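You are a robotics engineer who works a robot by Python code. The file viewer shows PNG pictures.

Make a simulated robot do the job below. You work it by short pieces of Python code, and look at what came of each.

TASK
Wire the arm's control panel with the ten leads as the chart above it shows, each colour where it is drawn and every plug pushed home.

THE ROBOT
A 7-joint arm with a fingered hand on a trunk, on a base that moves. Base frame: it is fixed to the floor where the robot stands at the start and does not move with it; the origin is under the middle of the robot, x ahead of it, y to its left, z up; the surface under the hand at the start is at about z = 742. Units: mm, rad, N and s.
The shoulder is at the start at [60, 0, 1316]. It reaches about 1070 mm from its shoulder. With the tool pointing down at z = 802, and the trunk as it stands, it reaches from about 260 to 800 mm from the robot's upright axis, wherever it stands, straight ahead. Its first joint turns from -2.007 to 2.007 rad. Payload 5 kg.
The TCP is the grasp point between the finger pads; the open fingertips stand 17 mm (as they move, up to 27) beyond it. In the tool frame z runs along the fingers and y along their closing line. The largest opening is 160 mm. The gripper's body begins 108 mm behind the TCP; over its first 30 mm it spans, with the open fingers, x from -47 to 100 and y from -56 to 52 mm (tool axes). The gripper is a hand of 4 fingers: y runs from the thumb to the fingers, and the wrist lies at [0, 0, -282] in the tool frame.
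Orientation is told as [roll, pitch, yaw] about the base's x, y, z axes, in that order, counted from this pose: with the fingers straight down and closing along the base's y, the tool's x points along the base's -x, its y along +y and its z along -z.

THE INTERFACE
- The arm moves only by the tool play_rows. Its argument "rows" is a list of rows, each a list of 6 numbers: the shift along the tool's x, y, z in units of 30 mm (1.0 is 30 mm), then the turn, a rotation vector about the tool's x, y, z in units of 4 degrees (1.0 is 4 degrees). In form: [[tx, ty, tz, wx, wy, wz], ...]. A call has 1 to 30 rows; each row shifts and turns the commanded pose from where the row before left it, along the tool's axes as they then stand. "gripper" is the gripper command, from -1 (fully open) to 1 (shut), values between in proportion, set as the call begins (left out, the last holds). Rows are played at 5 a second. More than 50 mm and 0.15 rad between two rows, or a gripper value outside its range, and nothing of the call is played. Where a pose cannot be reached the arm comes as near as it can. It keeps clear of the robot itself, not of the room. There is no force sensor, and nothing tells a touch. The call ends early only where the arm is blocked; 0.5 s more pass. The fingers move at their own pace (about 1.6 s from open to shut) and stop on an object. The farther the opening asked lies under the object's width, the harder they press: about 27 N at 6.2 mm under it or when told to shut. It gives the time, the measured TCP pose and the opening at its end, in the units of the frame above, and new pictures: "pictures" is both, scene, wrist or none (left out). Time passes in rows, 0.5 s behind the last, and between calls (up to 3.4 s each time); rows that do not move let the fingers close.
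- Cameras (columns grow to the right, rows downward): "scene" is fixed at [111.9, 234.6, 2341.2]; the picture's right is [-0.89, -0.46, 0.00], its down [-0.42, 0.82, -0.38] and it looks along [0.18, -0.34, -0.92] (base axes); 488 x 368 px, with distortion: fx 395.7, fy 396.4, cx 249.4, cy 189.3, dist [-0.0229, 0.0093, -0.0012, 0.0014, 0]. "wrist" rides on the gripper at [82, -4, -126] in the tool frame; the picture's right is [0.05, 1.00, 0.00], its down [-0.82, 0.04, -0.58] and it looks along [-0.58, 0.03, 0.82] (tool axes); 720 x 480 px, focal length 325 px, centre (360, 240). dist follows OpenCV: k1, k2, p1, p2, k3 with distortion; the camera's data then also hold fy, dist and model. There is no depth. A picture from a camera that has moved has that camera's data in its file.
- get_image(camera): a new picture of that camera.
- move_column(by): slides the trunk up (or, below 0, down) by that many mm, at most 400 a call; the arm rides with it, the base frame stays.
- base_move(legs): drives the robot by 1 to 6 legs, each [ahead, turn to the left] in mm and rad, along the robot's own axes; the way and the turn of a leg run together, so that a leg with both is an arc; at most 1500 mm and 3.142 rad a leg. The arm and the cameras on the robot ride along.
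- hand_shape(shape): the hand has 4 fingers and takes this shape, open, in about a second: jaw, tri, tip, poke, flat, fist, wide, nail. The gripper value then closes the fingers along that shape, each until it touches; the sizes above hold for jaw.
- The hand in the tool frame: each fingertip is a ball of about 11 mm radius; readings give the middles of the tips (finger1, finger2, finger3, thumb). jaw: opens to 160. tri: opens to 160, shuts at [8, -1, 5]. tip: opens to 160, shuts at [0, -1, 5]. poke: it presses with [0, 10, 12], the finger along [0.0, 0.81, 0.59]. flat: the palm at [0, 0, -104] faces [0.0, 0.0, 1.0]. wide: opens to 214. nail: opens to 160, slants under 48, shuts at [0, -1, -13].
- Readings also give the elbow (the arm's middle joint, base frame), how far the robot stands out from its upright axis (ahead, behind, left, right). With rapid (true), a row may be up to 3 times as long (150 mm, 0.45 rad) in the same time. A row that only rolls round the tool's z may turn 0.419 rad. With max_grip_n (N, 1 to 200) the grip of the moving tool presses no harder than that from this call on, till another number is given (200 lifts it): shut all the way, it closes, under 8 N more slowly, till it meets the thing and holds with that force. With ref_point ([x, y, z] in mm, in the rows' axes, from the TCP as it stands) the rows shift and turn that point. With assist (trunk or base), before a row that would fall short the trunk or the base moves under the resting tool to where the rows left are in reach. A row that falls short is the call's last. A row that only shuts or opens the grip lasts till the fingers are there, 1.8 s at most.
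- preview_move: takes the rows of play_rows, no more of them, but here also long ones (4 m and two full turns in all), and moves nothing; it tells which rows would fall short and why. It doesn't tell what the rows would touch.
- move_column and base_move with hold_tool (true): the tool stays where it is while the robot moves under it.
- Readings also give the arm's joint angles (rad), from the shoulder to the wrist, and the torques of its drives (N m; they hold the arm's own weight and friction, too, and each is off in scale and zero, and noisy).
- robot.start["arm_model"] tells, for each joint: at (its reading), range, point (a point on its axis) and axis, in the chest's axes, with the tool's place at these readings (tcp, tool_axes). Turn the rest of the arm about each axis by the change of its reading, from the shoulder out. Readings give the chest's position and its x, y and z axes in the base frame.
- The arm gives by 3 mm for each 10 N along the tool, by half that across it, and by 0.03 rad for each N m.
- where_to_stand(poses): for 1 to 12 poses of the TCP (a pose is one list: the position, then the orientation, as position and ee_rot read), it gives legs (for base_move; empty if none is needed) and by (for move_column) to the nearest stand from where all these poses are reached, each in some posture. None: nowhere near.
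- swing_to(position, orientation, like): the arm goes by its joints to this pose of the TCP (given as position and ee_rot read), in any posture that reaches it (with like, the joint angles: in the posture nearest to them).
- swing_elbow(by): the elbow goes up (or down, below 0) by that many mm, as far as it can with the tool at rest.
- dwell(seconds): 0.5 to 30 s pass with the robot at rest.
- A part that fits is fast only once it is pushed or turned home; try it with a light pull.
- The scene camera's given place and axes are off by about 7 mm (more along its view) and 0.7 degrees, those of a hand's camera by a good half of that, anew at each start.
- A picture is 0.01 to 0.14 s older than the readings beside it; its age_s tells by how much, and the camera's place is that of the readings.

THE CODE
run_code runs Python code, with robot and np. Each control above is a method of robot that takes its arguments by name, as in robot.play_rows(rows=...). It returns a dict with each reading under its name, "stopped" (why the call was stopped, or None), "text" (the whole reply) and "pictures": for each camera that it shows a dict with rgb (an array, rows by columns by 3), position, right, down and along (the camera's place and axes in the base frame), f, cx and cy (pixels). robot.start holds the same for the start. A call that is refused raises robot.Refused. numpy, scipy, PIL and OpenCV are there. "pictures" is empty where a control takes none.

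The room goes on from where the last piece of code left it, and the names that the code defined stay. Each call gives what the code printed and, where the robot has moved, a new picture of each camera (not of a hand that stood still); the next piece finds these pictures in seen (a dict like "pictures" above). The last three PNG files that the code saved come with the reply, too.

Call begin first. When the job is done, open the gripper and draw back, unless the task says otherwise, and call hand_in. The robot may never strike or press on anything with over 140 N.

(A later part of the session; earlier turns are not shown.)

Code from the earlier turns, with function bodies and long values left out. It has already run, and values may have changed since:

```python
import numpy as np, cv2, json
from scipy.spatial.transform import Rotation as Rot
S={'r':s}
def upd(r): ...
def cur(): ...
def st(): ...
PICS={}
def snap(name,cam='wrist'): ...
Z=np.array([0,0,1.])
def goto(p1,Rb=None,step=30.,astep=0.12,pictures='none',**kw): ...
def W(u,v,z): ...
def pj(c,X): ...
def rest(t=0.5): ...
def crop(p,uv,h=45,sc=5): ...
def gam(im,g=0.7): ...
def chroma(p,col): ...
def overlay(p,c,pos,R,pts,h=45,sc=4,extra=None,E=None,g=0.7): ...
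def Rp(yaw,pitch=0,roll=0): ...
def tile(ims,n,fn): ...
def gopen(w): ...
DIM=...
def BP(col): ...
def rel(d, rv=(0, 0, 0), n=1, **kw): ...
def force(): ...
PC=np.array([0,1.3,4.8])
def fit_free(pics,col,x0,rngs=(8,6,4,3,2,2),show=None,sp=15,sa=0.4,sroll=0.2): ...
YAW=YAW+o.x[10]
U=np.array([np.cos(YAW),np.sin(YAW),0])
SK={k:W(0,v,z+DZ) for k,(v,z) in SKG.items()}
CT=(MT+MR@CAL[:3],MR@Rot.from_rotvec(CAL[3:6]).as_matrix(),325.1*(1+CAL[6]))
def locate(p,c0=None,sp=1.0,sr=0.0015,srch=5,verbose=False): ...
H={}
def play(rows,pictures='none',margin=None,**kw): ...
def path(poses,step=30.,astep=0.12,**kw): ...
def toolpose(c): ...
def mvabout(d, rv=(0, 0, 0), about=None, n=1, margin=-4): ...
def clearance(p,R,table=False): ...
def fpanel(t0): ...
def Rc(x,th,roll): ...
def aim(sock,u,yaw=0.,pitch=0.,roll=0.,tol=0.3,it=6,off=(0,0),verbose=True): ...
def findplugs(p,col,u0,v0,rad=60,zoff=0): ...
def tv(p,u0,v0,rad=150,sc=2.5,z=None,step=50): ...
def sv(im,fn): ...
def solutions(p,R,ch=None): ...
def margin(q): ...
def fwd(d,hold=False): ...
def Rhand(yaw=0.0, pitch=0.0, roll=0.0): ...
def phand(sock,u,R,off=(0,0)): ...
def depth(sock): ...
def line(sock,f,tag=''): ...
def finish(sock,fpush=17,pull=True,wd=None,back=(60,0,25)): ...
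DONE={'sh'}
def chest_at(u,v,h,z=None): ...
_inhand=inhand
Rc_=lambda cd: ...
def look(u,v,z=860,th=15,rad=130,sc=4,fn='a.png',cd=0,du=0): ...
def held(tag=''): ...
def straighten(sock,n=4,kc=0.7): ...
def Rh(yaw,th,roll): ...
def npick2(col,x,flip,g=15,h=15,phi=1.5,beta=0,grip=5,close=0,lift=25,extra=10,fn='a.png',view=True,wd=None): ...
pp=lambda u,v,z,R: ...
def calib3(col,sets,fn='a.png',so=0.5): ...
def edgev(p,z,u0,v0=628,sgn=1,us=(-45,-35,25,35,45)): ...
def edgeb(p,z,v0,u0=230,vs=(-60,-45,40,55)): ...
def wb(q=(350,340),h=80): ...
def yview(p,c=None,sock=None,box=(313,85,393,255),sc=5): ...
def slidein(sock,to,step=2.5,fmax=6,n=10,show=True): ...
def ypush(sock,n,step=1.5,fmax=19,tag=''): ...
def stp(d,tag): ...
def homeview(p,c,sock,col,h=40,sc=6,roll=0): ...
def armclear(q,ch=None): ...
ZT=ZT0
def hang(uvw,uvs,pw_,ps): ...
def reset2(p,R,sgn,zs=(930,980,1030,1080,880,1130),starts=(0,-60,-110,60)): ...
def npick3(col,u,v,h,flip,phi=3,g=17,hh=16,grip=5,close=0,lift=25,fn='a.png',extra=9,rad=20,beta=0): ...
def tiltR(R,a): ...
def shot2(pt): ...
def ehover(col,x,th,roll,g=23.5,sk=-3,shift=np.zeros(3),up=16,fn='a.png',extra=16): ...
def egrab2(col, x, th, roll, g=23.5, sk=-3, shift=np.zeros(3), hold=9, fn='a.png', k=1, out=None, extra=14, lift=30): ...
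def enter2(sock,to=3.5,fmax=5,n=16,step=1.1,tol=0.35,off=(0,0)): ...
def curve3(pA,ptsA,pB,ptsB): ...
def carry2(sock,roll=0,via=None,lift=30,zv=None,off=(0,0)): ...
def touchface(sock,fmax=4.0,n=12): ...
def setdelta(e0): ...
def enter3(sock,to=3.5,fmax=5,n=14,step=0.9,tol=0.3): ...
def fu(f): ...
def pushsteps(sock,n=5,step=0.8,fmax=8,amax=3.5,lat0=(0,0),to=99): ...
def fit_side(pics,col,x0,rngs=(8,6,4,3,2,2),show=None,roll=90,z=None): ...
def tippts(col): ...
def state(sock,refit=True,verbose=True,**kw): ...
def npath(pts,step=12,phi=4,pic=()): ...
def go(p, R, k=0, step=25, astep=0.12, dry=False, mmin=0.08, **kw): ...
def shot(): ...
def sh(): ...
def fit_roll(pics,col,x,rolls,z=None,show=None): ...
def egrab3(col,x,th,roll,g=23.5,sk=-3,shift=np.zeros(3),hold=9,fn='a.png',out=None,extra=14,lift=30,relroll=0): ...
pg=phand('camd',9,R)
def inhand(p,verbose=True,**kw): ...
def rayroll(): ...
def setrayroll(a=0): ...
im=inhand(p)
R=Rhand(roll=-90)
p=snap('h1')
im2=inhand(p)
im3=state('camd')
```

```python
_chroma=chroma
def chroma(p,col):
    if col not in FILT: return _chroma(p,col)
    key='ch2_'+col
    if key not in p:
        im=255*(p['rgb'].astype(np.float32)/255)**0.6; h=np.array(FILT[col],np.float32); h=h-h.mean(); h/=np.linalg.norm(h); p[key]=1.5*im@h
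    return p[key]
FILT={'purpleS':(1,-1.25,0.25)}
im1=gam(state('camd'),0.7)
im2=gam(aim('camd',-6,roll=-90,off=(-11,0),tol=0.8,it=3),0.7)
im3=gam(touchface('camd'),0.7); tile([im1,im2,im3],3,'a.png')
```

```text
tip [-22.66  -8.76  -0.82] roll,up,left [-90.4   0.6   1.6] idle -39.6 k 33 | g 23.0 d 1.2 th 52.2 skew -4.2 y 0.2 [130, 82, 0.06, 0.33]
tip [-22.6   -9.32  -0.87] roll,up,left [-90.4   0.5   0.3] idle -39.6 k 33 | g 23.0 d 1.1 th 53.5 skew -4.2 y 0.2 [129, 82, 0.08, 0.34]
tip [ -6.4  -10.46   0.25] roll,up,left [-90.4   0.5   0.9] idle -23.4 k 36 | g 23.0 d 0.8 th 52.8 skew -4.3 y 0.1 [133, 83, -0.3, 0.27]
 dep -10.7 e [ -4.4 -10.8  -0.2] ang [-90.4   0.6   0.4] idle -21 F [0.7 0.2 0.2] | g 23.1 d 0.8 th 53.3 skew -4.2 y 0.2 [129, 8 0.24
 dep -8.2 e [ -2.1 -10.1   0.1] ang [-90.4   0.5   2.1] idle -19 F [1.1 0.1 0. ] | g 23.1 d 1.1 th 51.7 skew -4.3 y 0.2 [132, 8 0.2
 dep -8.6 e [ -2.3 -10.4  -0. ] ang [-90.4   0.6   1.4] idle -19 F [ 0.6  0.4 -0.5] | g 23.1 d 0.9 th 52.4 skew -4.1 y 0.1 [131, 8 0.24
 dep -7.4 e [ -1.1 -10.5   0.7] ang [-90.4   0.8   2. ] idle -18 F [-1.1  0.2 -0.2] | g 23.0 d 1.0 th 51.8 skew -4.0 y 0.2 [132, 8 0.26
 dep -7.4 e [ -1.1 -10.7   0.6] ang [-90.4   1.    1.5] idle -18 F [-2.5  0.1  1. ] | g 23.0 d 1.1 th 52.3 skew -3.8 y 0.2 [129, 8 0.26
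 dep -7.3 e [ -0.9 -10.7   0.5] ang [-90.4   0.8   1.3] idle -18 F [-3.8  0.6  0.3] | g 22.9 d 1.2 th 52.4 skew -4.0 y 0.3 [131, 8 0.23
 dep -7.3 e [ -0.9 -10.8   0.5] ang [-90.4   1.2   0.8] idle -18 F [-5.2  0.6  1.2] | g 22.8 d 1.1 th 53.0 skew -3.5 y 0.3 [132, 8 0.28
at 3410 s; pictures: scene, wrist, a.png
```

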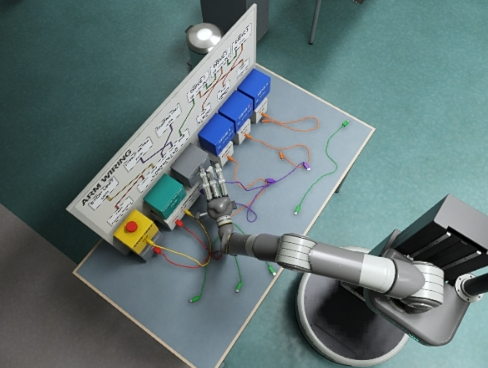

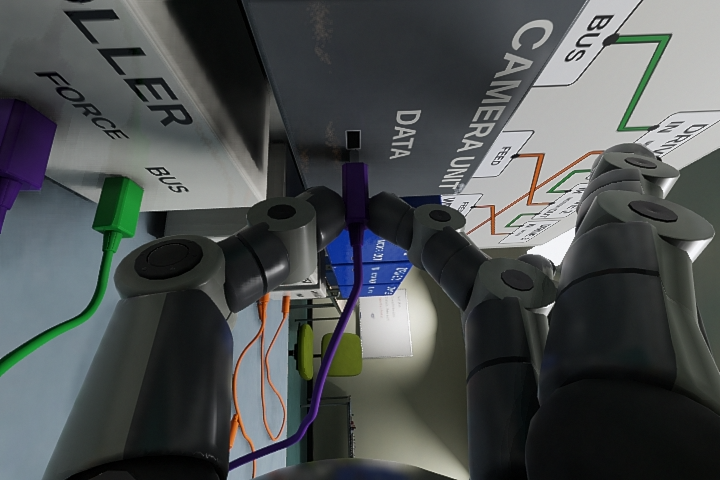

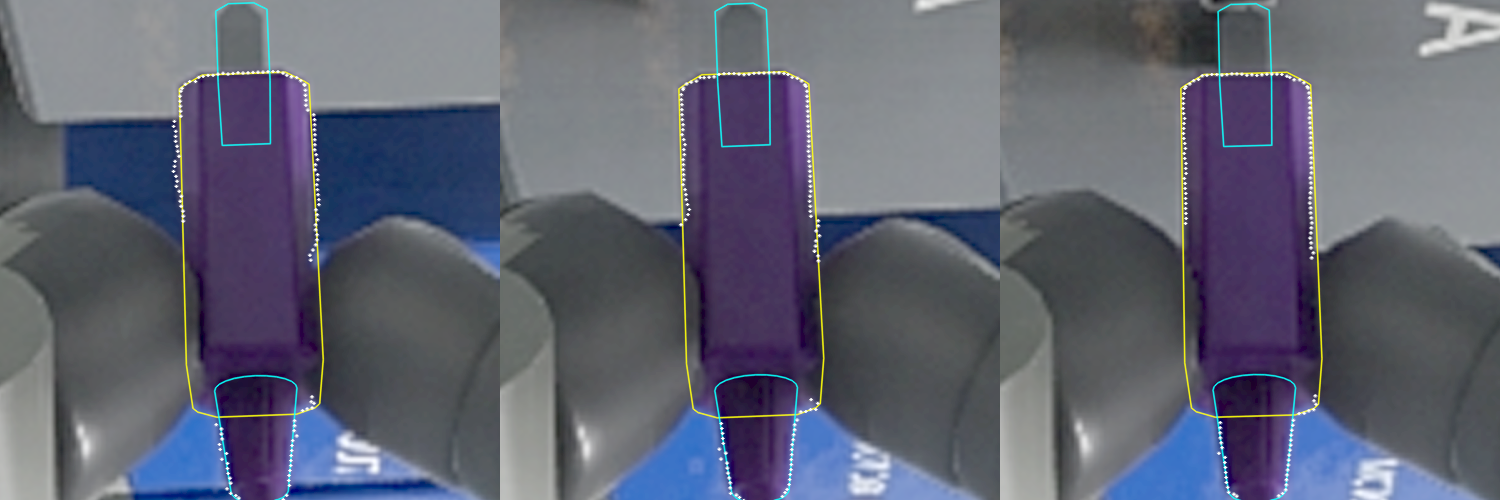

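```python
setdelta(-0.95)
mvabout([-5,0,0],margin=-3); state('camd',verbose=False); mvabout([-1,0,0],margin=-3); aim('camd',-3.5,roll=-90,tol=0.35,it=5); enter3('camd',to=1.5,fmax=7)
p=snap('z'); c,k=locate(p); sv(gam(crop(p,pj(c,SK['camd'])+[0,10],28,14),0.6),'b.png')
```

```text
along ray 1.7 -> g 23.7 d 2.5
tip [ -3.5  -10.82  -0.1 ] roll,up,left [-90.4   0.5   3.4] idle -21.1 k 36 | g 23.5 d 2.5 th 50.3 skew -4.3 y 0.2 [128, 82, -0.26, 0.24]
tip [-3.98 -0.65 -0.95] roll,up,left [-89.9  -0.3  -0.7] idle -18.3 k 32 | g 23.6 d 2.5 th 50.9 skew -4.1 y 0.2 [131, 82, -0.29, 0.28]
tip [-4.16  0.02  0.89] roll,up,left [-89.8  -0.1  -0.3] idle -18.7 k 37 | g 23.5 d 2.5 th 50.5 skew -4.1 y 0.2 [130, 82, -0.28, 0.28]
tip [-2.91 -0.06  0.72] roll,up,left [-89.8  -0.2   0.1] idle -17.4 k 32 | g 23.5 d 2.5 th 50.0 skew -4.1 y 0.2 [130, 82, -0.34, 0.27]
tip [-4.07  0.58 -0.36] roll,up,left [-89.8  -0.1   0.4] idle -18.5 k 33 | g 23.5 d 2.5 th 49.8 skew -4.1 y 0.2 [127, 82, -0.31, 0.28]
 dep -2.4 e [-2.3 -0.4  0.3] ang [-89.8  -0.1  -0.5] idle -17 F [ 0.9  0.2 -0.2] | g 23.6 d 2.5 th 50.7 skew -4.0 y 0.2 [132, 8 0.3
 dep -2.4 e [-2.4 -0.1 -0. ] ang [-89.8  -0.1  -0.2] idle -17 F [ 1.4 -0.2 -1.2] | g 23.6 d 2.5 th 50.3 skew -4.0 y 0.2 [131, 8 0.23
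 dep -2.4 e [-2.4 -0.1 -0.1] ang [-89.8  -0.2  -0.1] idle -17 F [-0.9  0.2  0.3] | g 23.5 d 2.5 th 50.3 skew -4.1 y 0.2 [129, 8 0.25
 dep -0.6 e [-0.6  0.  -0.5] ang [-89.8  -0.1   0.4] idle -15 F [ 2.2 -0.2 -1.1] | g 23.5 d 2.5 th 49.8 skew -4.2 y 0.2 [130, 8 0.21
 dep 0.1 e [ 0.1 -0.2 -0.7] ang [-89.8   0.1  -0.9] idle -14 F [-0.1 -0.7 -0.7] | g 23.5 d 2.5 th 51.1 skew -3.8 y 0.3 [130, 8 0.24
 dep 0.1 e [ 0.1 -0.  -0.7] ang [-89.8  -0.2  -0.3] idle -14 F [-0.2  0.1 -1.4] | g 23.4 d 2.5 th 50.4 skew -4.2 y 0.2 [130, 8 0.23
 dep 0.1 e [ 0.2 -0.3 -0.6] ang [-89.8  -0.2  -0.8] idle -14 F [-4.4  0.2  0.2] | g 23.3 d 2.5 th 51.0 skew -4.1 y 0.3 [130, 8 0.24
 dep 0.4 e [ 0.3  0.1 -0.6] ang [-89.8   0.2  -1.4] idle -14 F [-5.1  0.5  0.1] | g 22.9 d 2.5 th 51.5 skew -3.8 y 0.3 [128, 8 0.28
 dep 0.6 e [ 0.4 -0.1 -0.6] ang [-89.8   0.2  -2.2] idle -13 F [-7.7  1.   0.2] | g 22.8 d 2.5 th 52.2 skew -3.7 y 0.3 [129, 8 0.28
at 3418 s; pictures: scene, wrist, a.png, b.png
```

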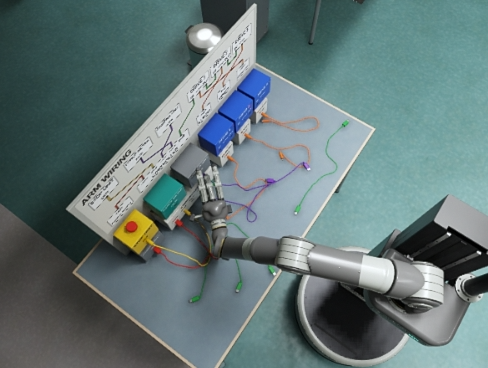

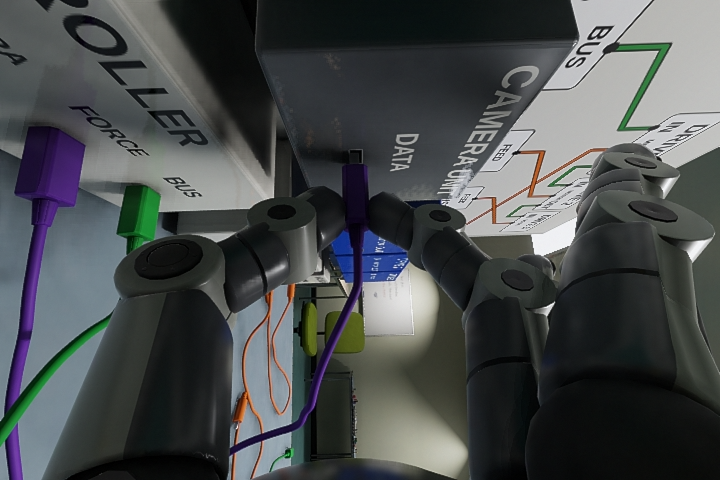

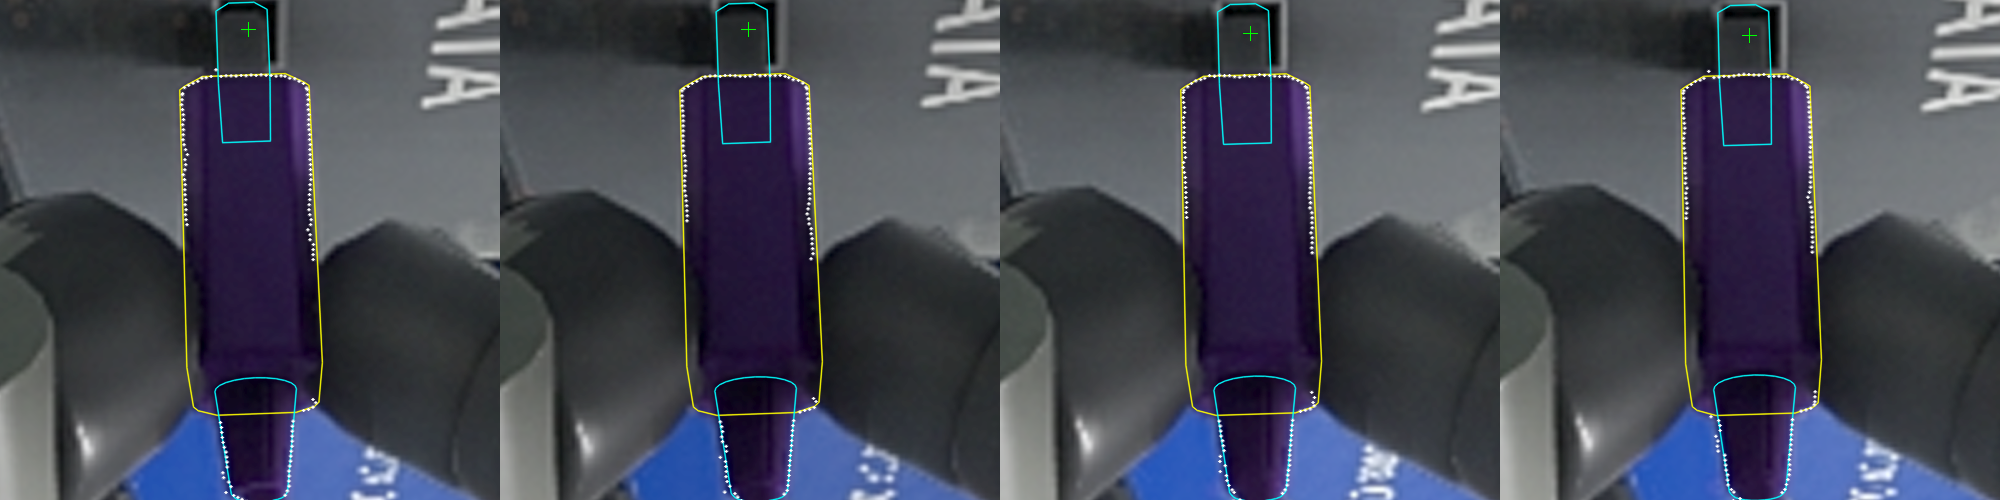

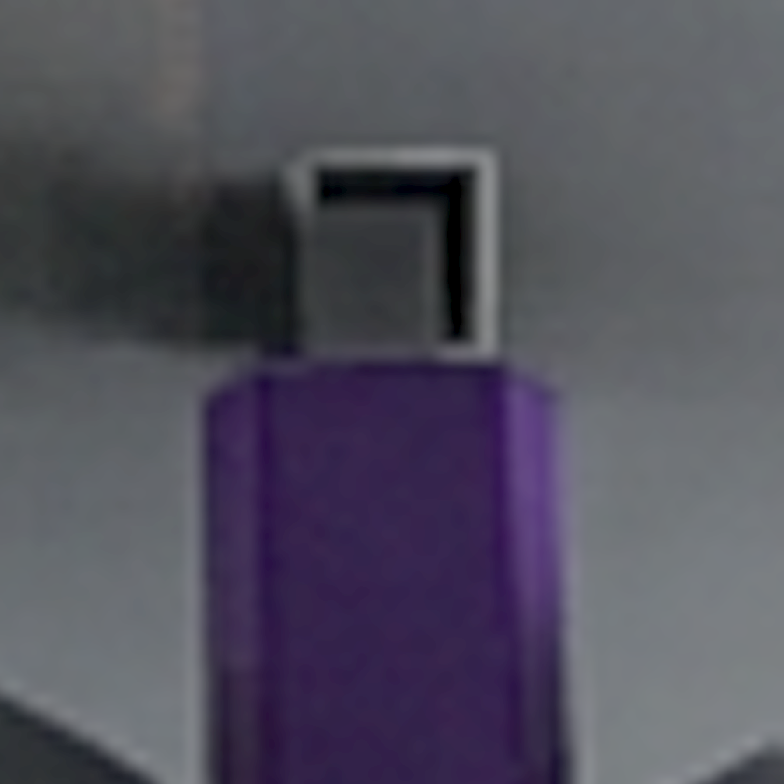

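```python
def enter3(sock,to=3.5,fmax=5,n=16,step=0.9,tol=0.3,off=(0,0),zoom=True):
    ims=[]; H['t0']=(force()[1]+(rest(),force()[1])[1])/2; waits=0; a0=H['ang'].copy()
    for i in range(n):
        e=H['e']-[0,*off]; out=e[0]<-0.6; lat=-0.7*e[1:]*(np.abs(e[1:])>0.2) if out else np.zeros(2); du=step
        if out and e[0]>-2.6 and np.abs(e[1:]).max()>tol and waits<5: du=0; waits+=1
        mvabout([du,*lat],margin=-3); state(sock,verbose=False); f=fpanel(H['t0']); line(sock,f)
        ims.append(gam(crop(PICS['st'],pj(H['c'],SK[sock])+[0,10],24,10),0.6))
        if depth(sock)>to or fu(f)<-fmax or (depth(sock)<1.5 and np.abs(H['ang']-a0)[1:].max()>3): break
    tile(ims[-4:],len(ims[-4:]),'a.png'); return depth(sock)
for i in range(4):
    mvabout([-2.5,0,0],margin=-3); state('camd',verbose=False)
    if H['e'][0]<-1.5: break
aim('camd',-2.8,roll=-90,tol=0.35,it=4,off=(0.3,0.35)); enter3('camd',to=3.6,fmax=9,off=(0.3,0.35))
```

```text
tip [-3.36 -0.72 -0.85] roll,up,left [-89.8  -0.   -0.7] idle -17.5 k 31 | g 23.2 d 2.5 th 50.9 skew -3.9 y 0.3 [130, 81, -0.3, 0.28]
tip [-3.07  0.72  0.72] roll,up,left [-89.9   0.1  -1.2] idle -17.3 k 33 | g 23.3 d 2.5 th 51.4 skew -3.9 y 0.3 [129, 82, -0.29, 0.29]
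tip [-3.21  0.93  0.27] roll,up,left [-89.8   0.1  -0.3] idle -17.3 k 33 | g 23.2 d 2.5 th 50.4 skew -3.9 y 0.3 [129, 82, -0.33, 0.26]
tip [-3.2   0.56  0.23] roll,up,left [-89.9   0.   -0.9] idle -17.4 k 33 | g 23.3 d 2.5 th 51.1 skew -3.9 y 0.3 [130, 82, -0.29, 0.28]
 dep -2.6 e [-2.4 -0.5 -0.1] ang [-89.9   0.   -1.2] idle -17 F [ 1.6 -0.2 -1.1] | g 23.3 d 2.5 th 51.4 skew -3.9 y 0.3 [128, 8 0.24
 dep -0.9 e [-1.3  0.7  1. ] ang [-89.9   0.1  -0.3] idle -16 F [-0.1  0.2  0.3] | g 23.2 d 2.5 th 50.5 skew -3.9 y 0.3 [132, 8 0.24
 dep -2.3 e [-2.1 -0.5  0. ] ang [-89.9  -0.   -1. ] idle -16 F [ 1.  -0.  -0.7] | g 23.3 d 2.5 th 51.2 skew -3.9 y 0.3 [128, 8 0.24
 dep -2.0 e [-2.4  0.4  0.2] ang [-89.9   0.   -1. ] idle -17 F [ 0.6 -0.1 -0.6] | g 23.3 d 2.5 th 51.2 skew -3.9 y 0.3 [130, 8 0.26
 dep -0.8 e [-1.5  1.3  0.6] ang [-89.9   0.1  -0.2] idle -16 F [ 0.3  0.  -0. ] | g 23.2 d 2.5 th 50.4 skew -3.9 y 0.3 [131, 8 0.27
 dep -0.9 e [-1.2  0.4  0. ] ang [-89.9   0.   -0.9] idle -15 F [ 0.4  0.1 -0.2] | g 23.3 d 2.5 th 51.1 skew -3.9 y 0.3 [130, 8 0.29
 dep -0.6 e [-0.7  0.1  0.5] ang [-89.8   0.1  -0.3] idle -15 F [-0.1 -0.2 -0.2] | g 23.3 d 2.5 th 50.4 skew -3.9 y 0.2 [131, 8 0.23
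 dep -0.7 e [-0.8  0.2  0.5] ang [-89.8   0.1  -0.2] idle -15 F [ 0.6 -0.4 -0.5] | g 23.2 d 2.5 th 50.4 skew -3.9 y 0.3 [131, 8 0.28
 dep 0.0 e [-0.1  0.2  0.5] ang [-89.9   0.   -0.9] idle -14 F [-0.3 -0.6 -0.1] | g 23.3 d 2.5 th 51.0 skew -3.9 y 0.2 [131, 8 0.28
 dep 0.8 e [0.3 1.  0.4] ang [-89.9   0.7   0.1] idle -14 F [-2.3 -0.  -0.3] | g 22.9 d 2.5 th 50.0 skew -3.3 y 0.3 [130, 8 0.26
 dep 0.7 e [0.5 0.2 0.4] ang [-89.8   0.9  -1.5] idle -14 F [-2.3 -0.  -0. ] | g 23.2 d 2.5 th 51.6 skew -3.0 y 0.3 [130, 8 0.25
 dep 1.4 e [0.9 1.  0.4] ang [-89.9   1.2  -1.1] idle -13 F [-4.7  0.4  0.6] | g 22.9 d 2.5 th 51.2 skew -2.8 y 0.4 [127, 8 0.33
 dep 2.3 e [1.6 1.3 0.4] ang [-89.9   1.2  -0. ] idle -12 F [-2.7  0.2 -0.9] | g 22.9 d 2.5 th 50.1 skew -2.8 y 0.4 [131, 8 0.33
 dep 2.9 e [2.2 1.3 0.4] ang [-89.8   1.2  -0.1] idle -11 F [-4.   0.4 -0.5] | g 22.8 d 2.5 th 50.2 skew -2.8 y 0.4 [130, 8 0.34
 dep 3.4 e [2.5 2.  0.4] ang [-89.9   1.2   0.9] idle -11 F [-7.4  1.   0.6] | g 22.6 d 2.5 th 49.2 skew -2.8 y 0.4 [132, 8 0.29
 dep 3.9 e [3.  1.9 0.4] ang [-89.9   0.8   0.2] idle -11 F [-8.5  0.9  0.3] | g 22.6 d 2.5 th 49.9 skew -3.2 y 0.4 [134, 8 0.3
at 3429 s; pictures: scene, wrist, a.png
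```

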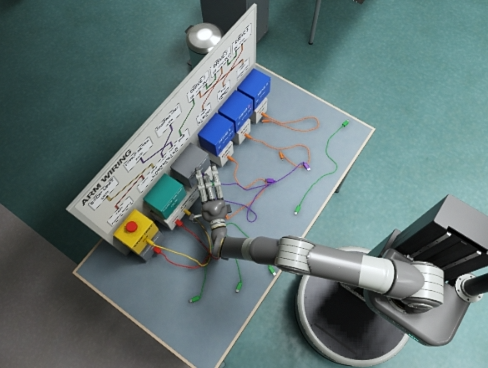

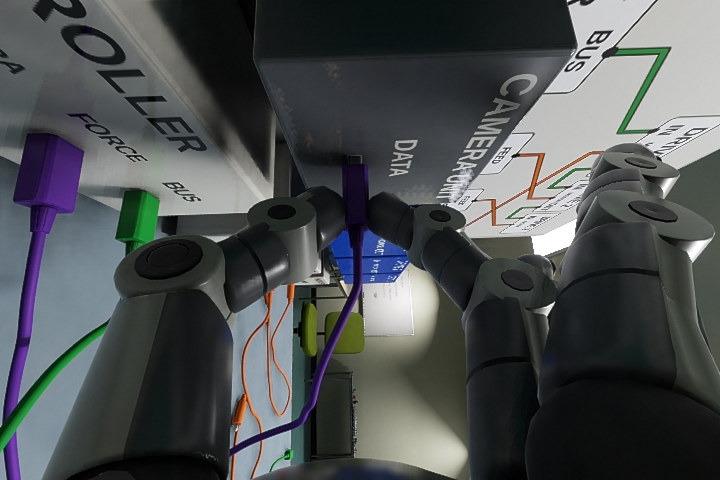

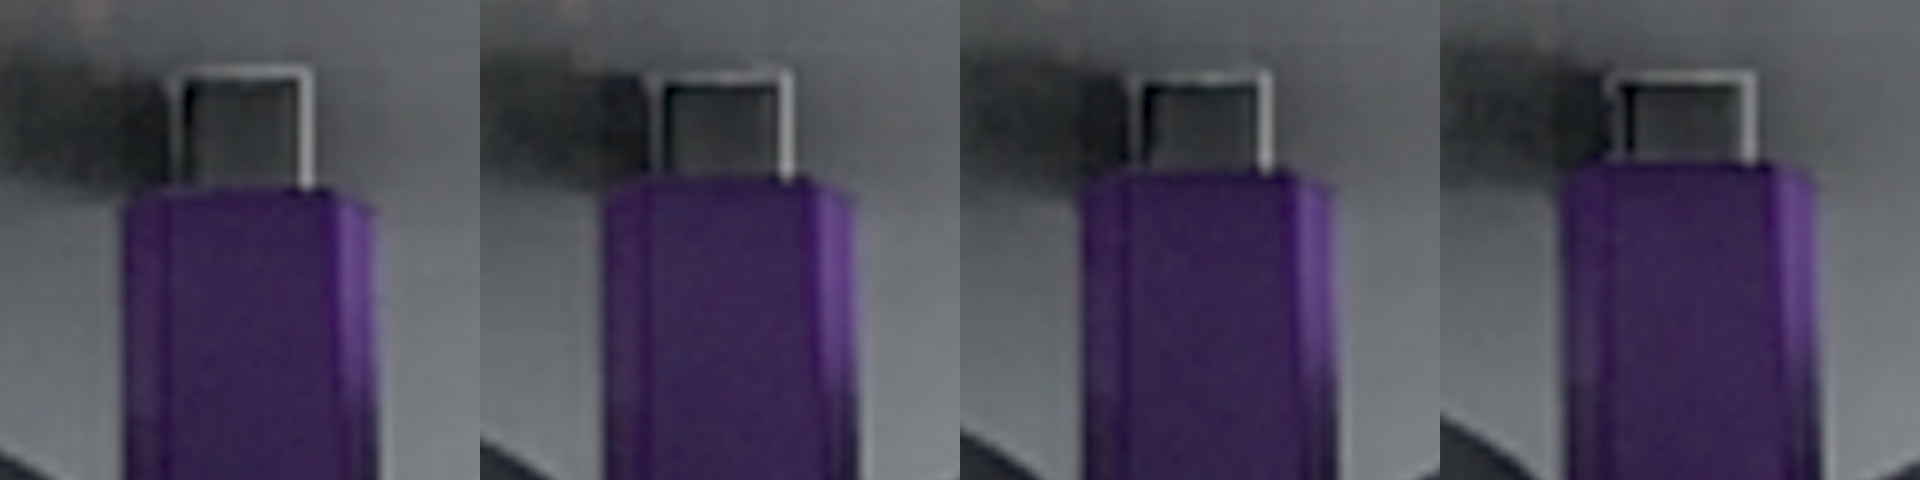

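```python
def regrip2(sock,g=23,th=56,proll=0,rroll=-3,sk=-4,grip=16,d=0.0,extra=8):
    col=H['col']; L=DIM[col][4]
    for i in range(5):
        f=fpanel(H['t0'])
        if fu(f)>-2.5: break
        mvabout([0.4*fu(f),0,0],margin=-9); state(sock,verbose=False)
    dep=depth(sock); print('depth after easing %.1f'%dep)
    if dep<2.8: raise RuntimeError('too shallow')
    play([[0]*6],gripper=gopen(DIM[col][2]+extra),margin=-9)
    Rm=Rp(YAW,0,np.radians(proll)); fr=SK[sock]+U*(dep-L)
    R=Rm@Rot.from_euler('z',np.radians(sk)).as_matrix()@Rc(np.zeros(6),th,rroll); pg=fr-g*U+Rm[:,2]*d-R@PC
    p=snap('rg'); c,k=locate(p); tp,tR=toolpose(c); goto(pg+cur()[0]-tp,R,3,0.03,margin=-9); rest()
    for i in range(2):
        p=snap('rg'); c,k=locate(p); tp,tR=toolpose(c)
        if np.linalg.norm(pg-tp)>0.6: rel(pg-tp,margin=-9); rest()
    H['t0']=force()[1]; p=snap('rg'); c,k=locate(p)
    H.update(hp=CT[0]+CT[1]@c[1].T@(fr-c[0]),hR=CT[1]@c[1].T@Rm,g=g,d=d,sd=0.5)
    im=overlay(p,CT,H['hp'],H['hR'],BP(col),h=50,sc=5)
    play([[0]*6]*2,gripper=1,max_grip_n=5,margin=-9); play([[0]*6]*2,gripper=1,max_grip_n=grip,margin=-9)
    tile([gam(im,0.7),gam(state(sock,verbose=False),0.7)],2,'b.png'); line(sock,fpanel(H['t0']),'regrip o %.1f'%S['r']['opening'])
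regrip2('camd',g=23,th=53,proll=-90,rroll=-1,sk=-3)
straighten('camd',n=2); pushsteps('camd',n=16,step=1.3,fmax=20,amax=4,to=8.5)
```

```text
depth after easing 3.9
regrip o 6.0 dep 3.2 e [2.8 0.7 0.1] ang [-90.1   5.2   1. ] idle -9 F [-0.2 -0.8  0.8] | g 21.1 d 0.0 th 52.2 skew -0.6 y -1.2 [126,  0.22
str dep 3.2 e [2.8 0.9 0.2] ang [-90.2   5.    1.5] idle -9 F [-0.1 -0.5 -0.8] | g 20.9 d 0.0 th 51.6 skew -0.7 y -1.2 [126,  0.24
str dep 3.3 e [2.6 1.3 0.2] ang [-90.2   3.1   1.2] idle -9 F [-0.3 -1.  -1.3] | g 21.0 d 0.1 th 51.9 skew -2.6 y -1.2 [126,  0.24
fu -5.8 o 6.0 dep 3.3 e [2.6 1.2 0.2] ang [-90.3   2.6   0.3] idle -8 F [-3.4 -1.6 -2. ] | g 20.7 d -0.0 th 52.7 skew -3.1 y -1.1 [124, 0.2
fu -6.8 o 6.6 dep 3.6 e [3.  1.1 0.3] ang [-90.3   1.5  -0. ] idle -7 F [-4.  -1.  -2.3] | g 20.6 d 0.0 th 52.9 skew -4.2 y -1.0 [126,  0.2
fu -7.7 o 6.7 dep 3.8 e [3.1 1.5 0.2] ang [-90.4   1.8   1. ] idle -7 F [-4.  -1.7 -3.1] | g 20.5 d 0.0 th 51.8 skew -3.9 y -0.9 [126,  0.17
fu -11.8 o 6.6 dep 4.0 e [3.3 1.3 0.3] ang [-90.4   1.3   0.7] idle -7 F [-9.2 -0.7 -2.2] | g 20.5 d 0.1 th 52.1 skew -4.3 y -1.0 [121,  0.16
fu -14.5 o 6.7 dep 4.7 e [4.2 1.  0.3] ang [-90.4   0.9  -0.6] idle -6 F [-12.1  -1.6  -2. ] | g 20.7 d 0.0 th 53.4 skew -4.8 y -0.9 [121,  0.19
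fu -14.9 o 6.7 dep 5.1 e [4.5 1.  0.3] ang [-90.5   1.   -1.1] idle -5 F [-12.9  -2.1  -1.7] | g 20.7 d 0.0 th 53.8 skew -4.7 y -0.9 [120,  0.21
fu -11.9 o 6.6 dep 7.8 e [7.3 1.  0.3] ang [-90.6   1.    0. ] idle -3 F [-9.5 -1.4 -2. ] | g 20.1 d -0.0 th 52.7 skew -4.6 y -0.9 [127, 0.24
fu -11.9 o 6.6 dep 8.7 e [8.1 1.2 0.2] ang [-90.7   0.9   0.5] idle -2 F [-9.5 -1.  -2. ] | g 20.2 d 0.0 th 52.2 skew -4.7 y -1.1 [125,  0.21
at 3442 s; pictures: scene, wrist, b.png, a.png
```

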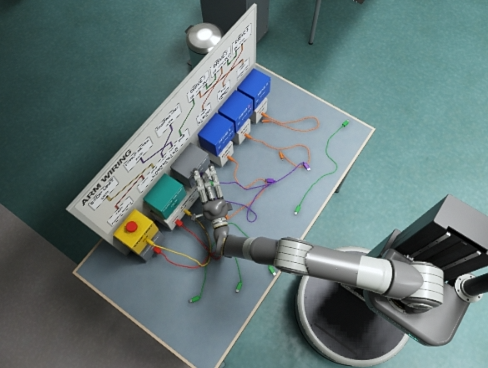

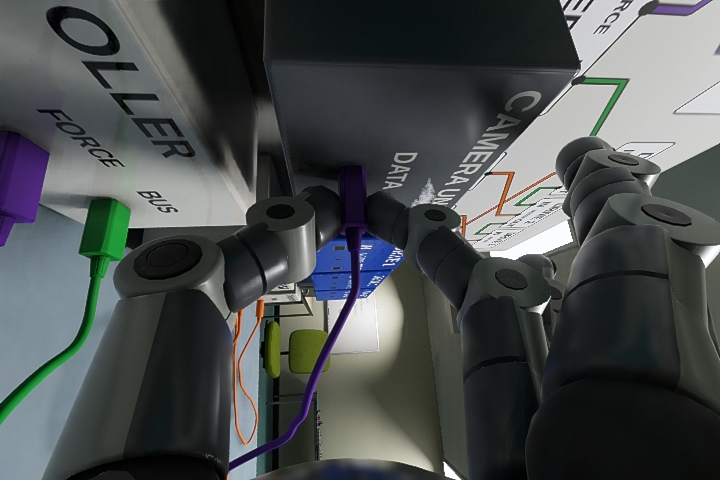

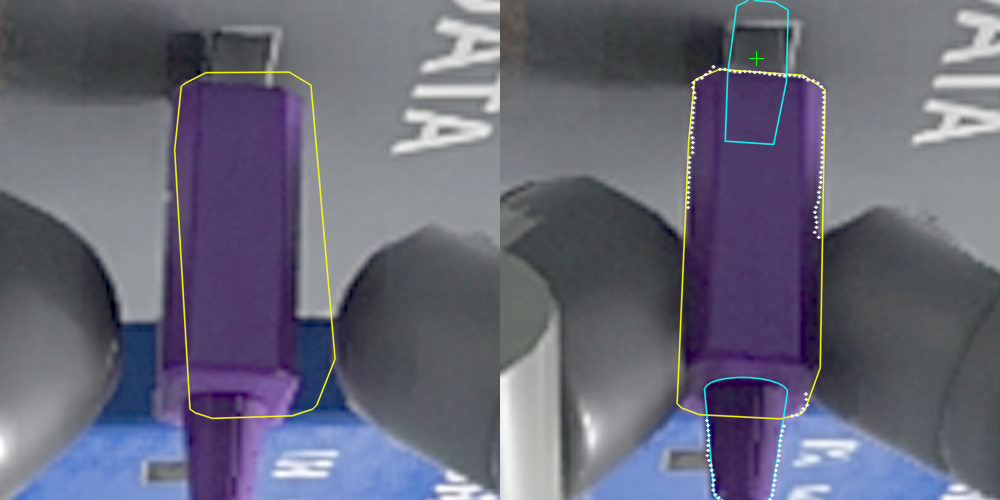

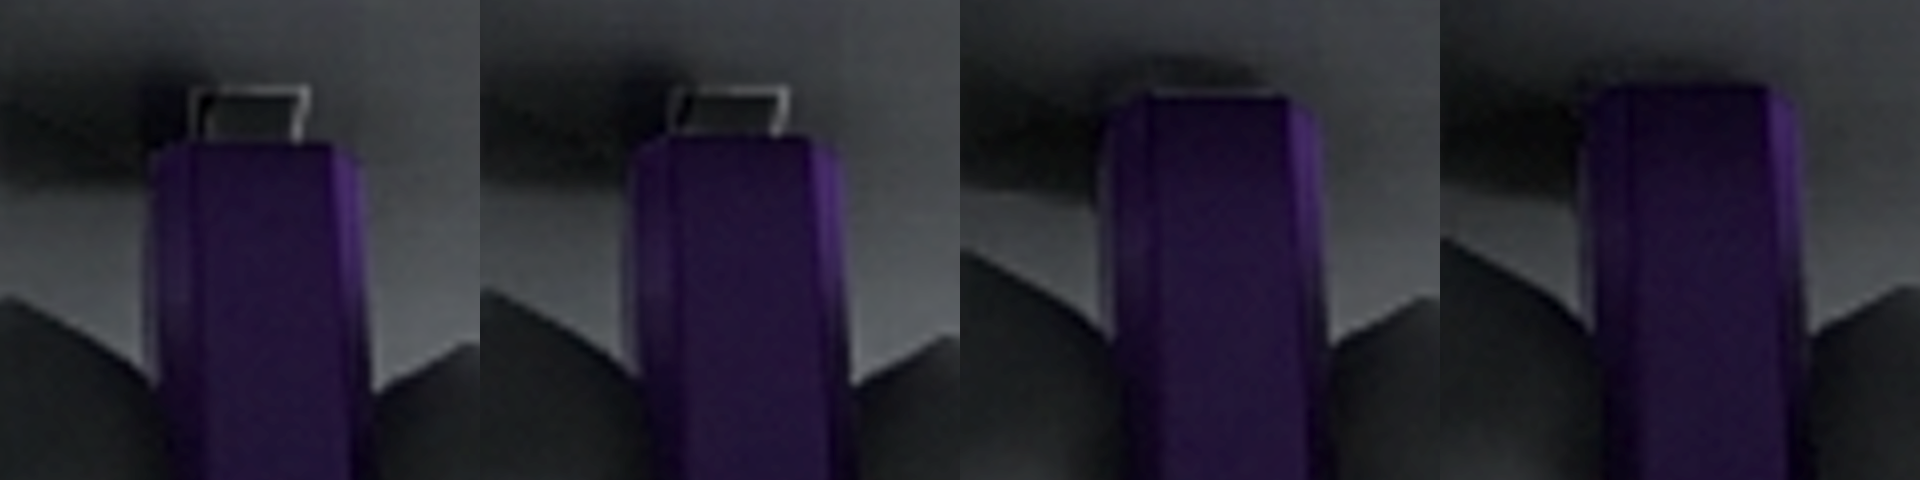

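```python
finish('camd',fpush=16,back=(80,10,30)); DONE.add('camd'); H['kw']={}
go(W(-210,20,950),Rh(0,50,-40),gripper=-1); go(W(-210,20,930),Rh(0,42,0),gripper=-1); rest(); p=snap('o'); sv(tv(p,-200,20,250,1.95),'a.png')
go(W(-300,-120,930),Rh(0,42,0),gripper=-1); rest(); p=snap('o'); sv(tv(p,-290,-170,180,2.7,step=20),'b.png')
```

```text
push dep 9.2 e [8.6 1.3 0.3] ang [-90.7   0.9   0.9] idle -1 F [-12.2  -1.3  -1.9] | g 20.2 d 0.0 th 51.8 skew -4.6 y -1.0 [123,  0.21
push dep 9.1 e [8.7 0.9 0.4] ang [-90.8   1.2  -0. ] idle -1 F [-14.9  -1.5  -1.4] | g 19.8 d -0.0 th 52.8 skew -4.4 y -0.9 [125, 0.29
push dep 9.2 e [8.7 1.  0.3] ang [-90.8   0.9   0.2] idle -1 F [-17.5  -2.   -0.5] | g 19.6 d -0.0 th 52.5 skew -4.7 y -0.9 [122, 0.26
ease dep 9.3 e [8.7 1.2 0.3] ang [-90.9   0.6   0.4] idle -1 F [-4.3 -0.5 -1.6] | g 20.2 d 0.0 th 52.4 skew -5.0 y -1.2 [121,  0.27
pull dep 9.2 e [8.6 1.  0.1] ang [-90.9  -0.1  -0. ] idle -2 F [ 3.9 -1.2 -4.4] | g 20.6 d 0.0 th 52.9 skew -5.8 y -1.5 [123,  0.28
re dep 9.3 e [8.6 1.4 0.1] ang [-91.    0.    0.9] idle -2 F [-7.4 -1.  -1.8] | g 20.3 d 0.0 th 51.9 skew -5.6 y -1.5 [124,  0.35
re dep 9.2 e [8.7 1.  0.1] ang [-91.    0.3   0.2] idle -1 F [-13.4  -1.8  -0.5] | g 20.0 d -0.0 th 52.6 skew -5.3 y -1.3 [124, 0.28
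ease dep 9.3 e [8.7 1.2 0.2] ang [-91.1   0.5   0.4] idle -1 F [-8.5 -1.4 -2.9] | g 19.9 d 0.0 th 52.3 skew -5.1 y -1.2 [126,  0.26
home depth 9.2 under pull 9.200624937399471
[(0, {'q': array([ 1.98,  0.43,  0.11,  2.33, -0.26, -0.41,  1.74]), 'margin': np.float64(-0.03), 'q6min': np.float64(0.34), 'err': np.float64(0.0)})]
preview: every row is in reach | fingertips at the last pose, as now bent (base frame): [[265.0, -483.0, 966.0], [263.0, -449.0, 929.0], [221.0, -476.0, 926.0], [293.0, -268.0, 922.0]]
at 3458 s; pictures: scene, wrist, a.png, b.png
```

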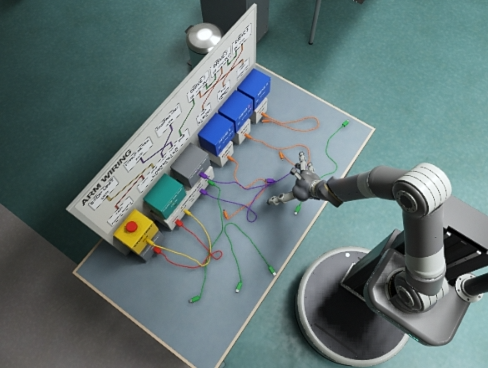

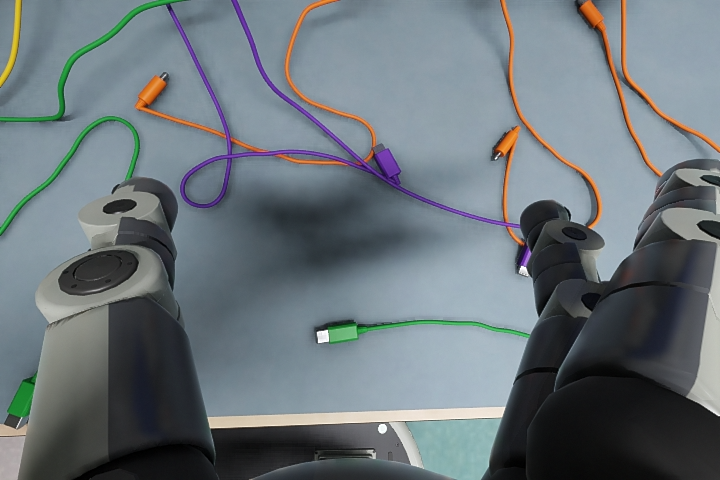

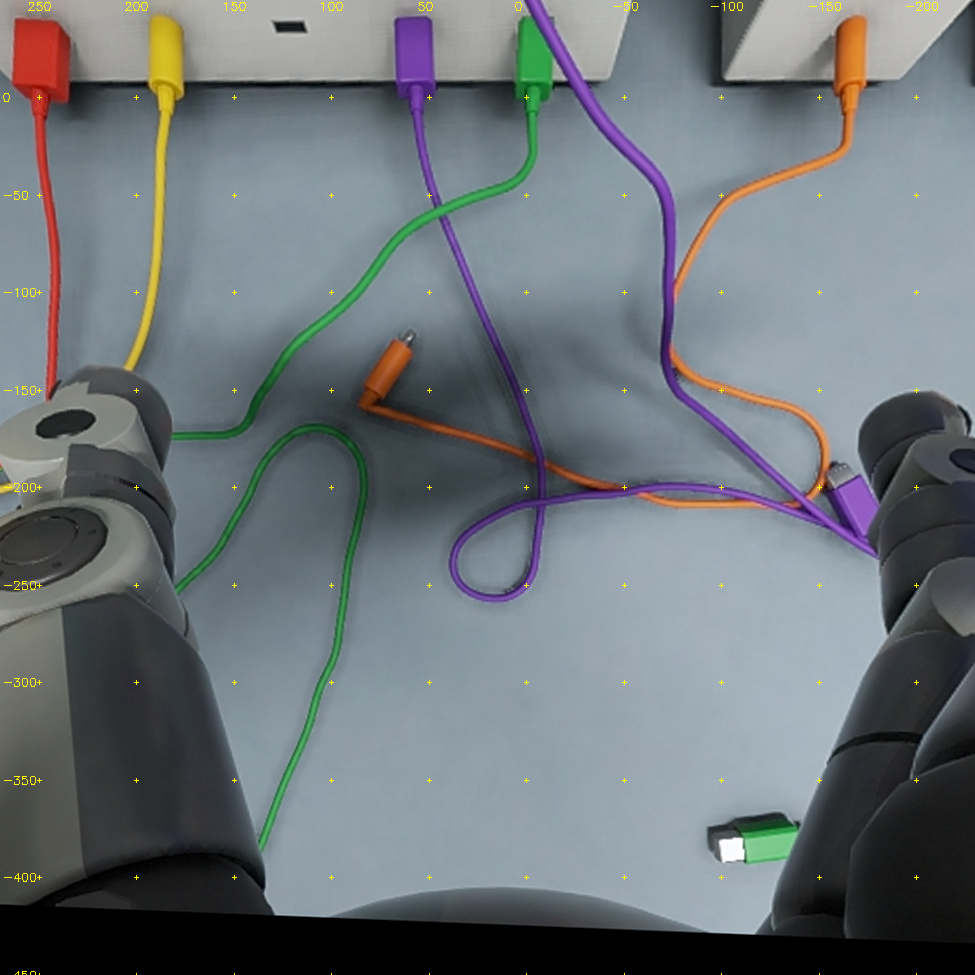

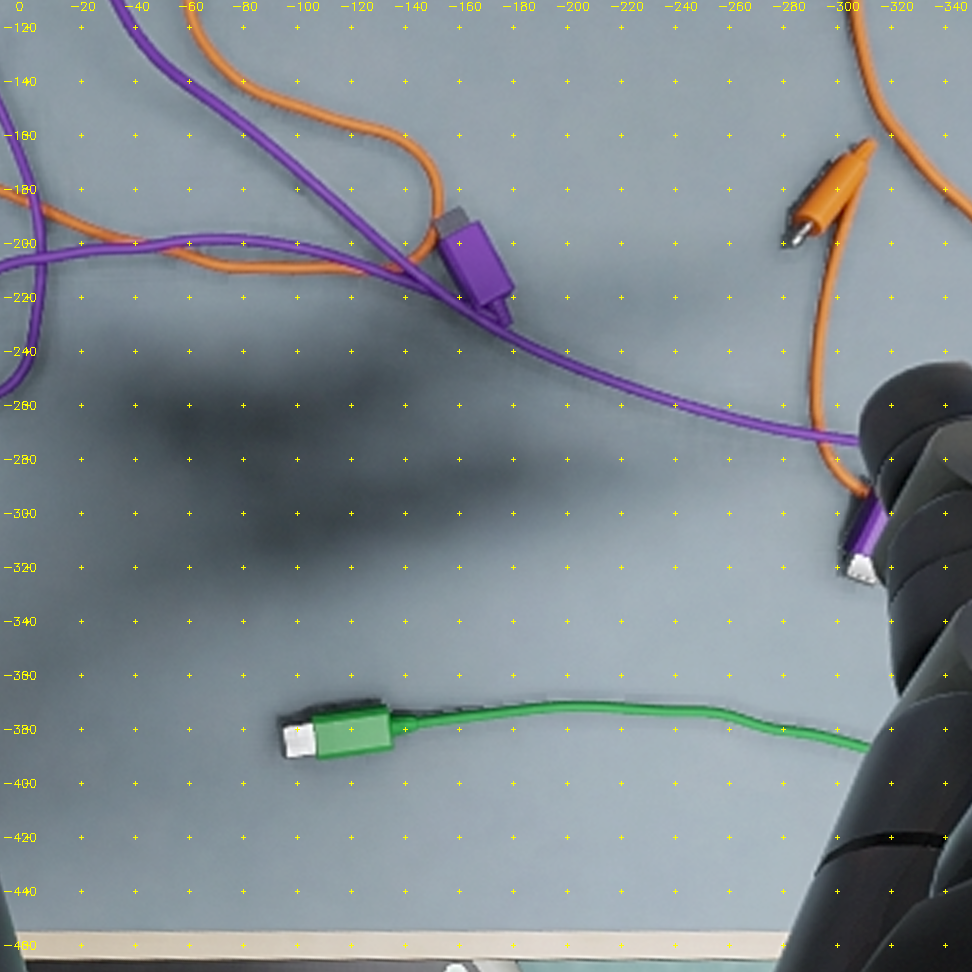

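```python
fwd(-400,hold=True); R=Rc_(150); reset2(W(-340,-290,950),R,+1); upd(robot.hand_shape(shape='nail'))
pA=look(-305,-315,850,th=5,cd=150,rad=70,sc=6,fn='a.png'); pB=look(-305,-315,850,th=35,cd=100,rad=70,sc=6,fn=None)
x=np.array([*W(-314,-310,ZT+8),YAW+np.radians(155),0,0]); print(len(findplugs(pA,'purple',-310,-312,30)))
x=findplugs(pA,'purple',-310,-312,30)[0][0]; x[2]+=2
y=fit_roll([pA,pB],'purple',x,(-30,0,30),show='b.png')
```

```text
base [-859.66 -437.62] 88.5 None []
swung 930 (np.float64(159.0), array([-340., -290.,  914.]), array([-289., -102.,  930.]))
pos [213.7, -523.5, 929.7] rot [0.037, -0.001, -0.653] open 159.7 q [1.363, 0.506, -0.038, 1.892, -0.148, 0.841, -1.171] t 3469.5
1
-30 [-319.9 -310.5  761. ] 160.2 [ -7. -65.] 109 0.26
0 [-319.6 -310.5  757.3] 160.2 [-12.  -1.] 110 0.24
30 [-319.6 -310.5  757.3] 160.3 [-12.  -0.] 110 0.24
at 3475 s; pictures: scene, wrist, a.png, b.png
```

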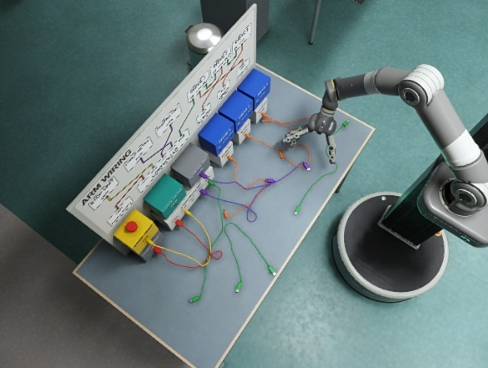

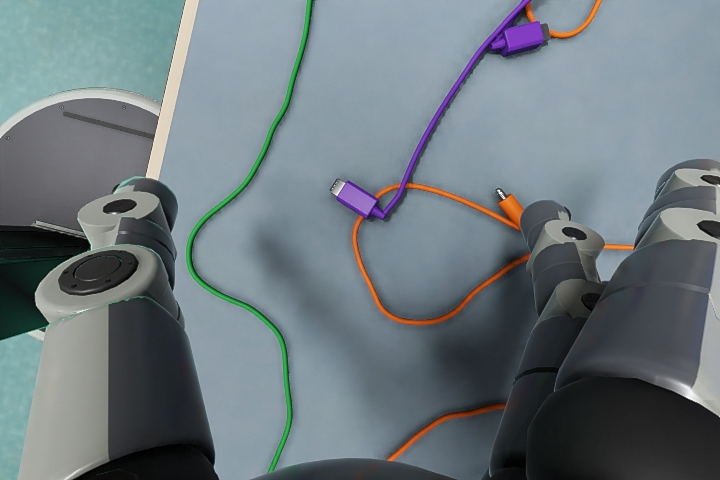

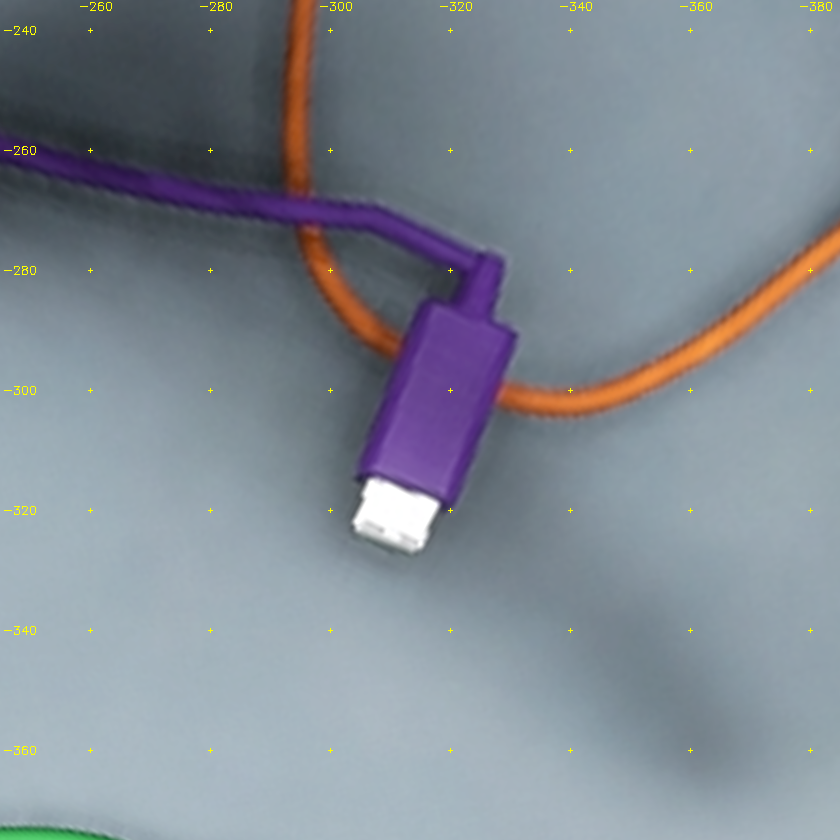

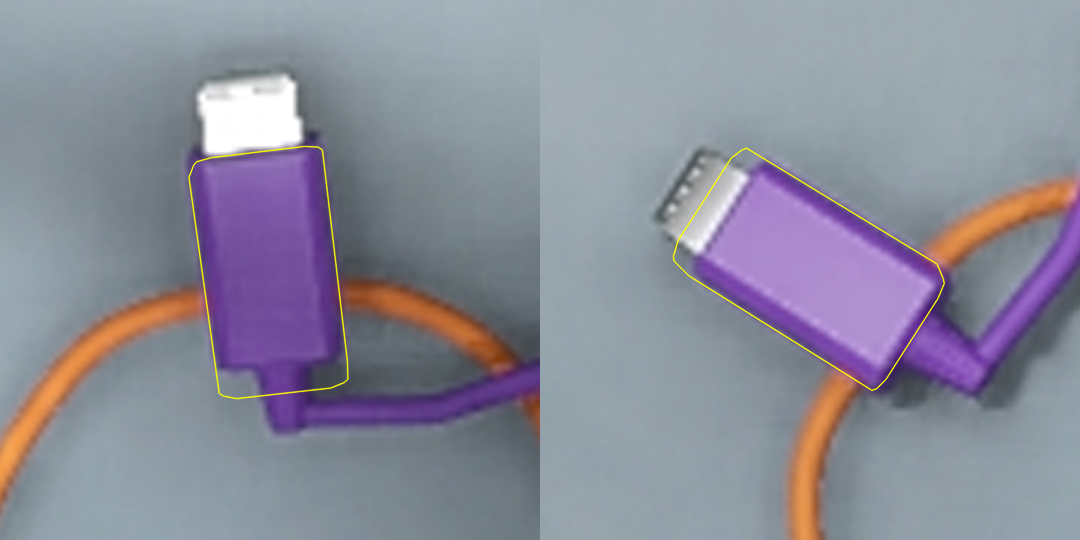

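```python
x0=y.copy(); x0[4]=np.radians(18); x0[2]=ZT+15
y=fit_free([pA,pB],'purple',x0,rngs=(6,4,3,2,2),show='b.png')
zc=y[2]-ZT-16*np.sin(y[4]); print('axis height at pinch',zc)
x=npick2('purple',y,1,g=16,h=float(np.clip(zc,8,13))+9.5,phi=4,view=False)
```

```text
plug purple P [-319.65 -310.49  757.16] yaw 160.2 pitch,roll [-12.48  -0.73] n 110 med 0.23 sd [0.15 0.14 1.1 ] [0.46 3.99 1.35]
axis height at pinch 18.916005026977306
down [32.  23.1 31.9 20.2] [-1.1 -0.1  1.1]
held 9.0 [[29.5, 101.0, 1.4], [-0.1, 13.6, -12.2], [-29.5, 100.1, 2.0], [0.4, -18.5, -13.5]]
at 3489 s; pictures: scene, wrist, b.png, a.png
```

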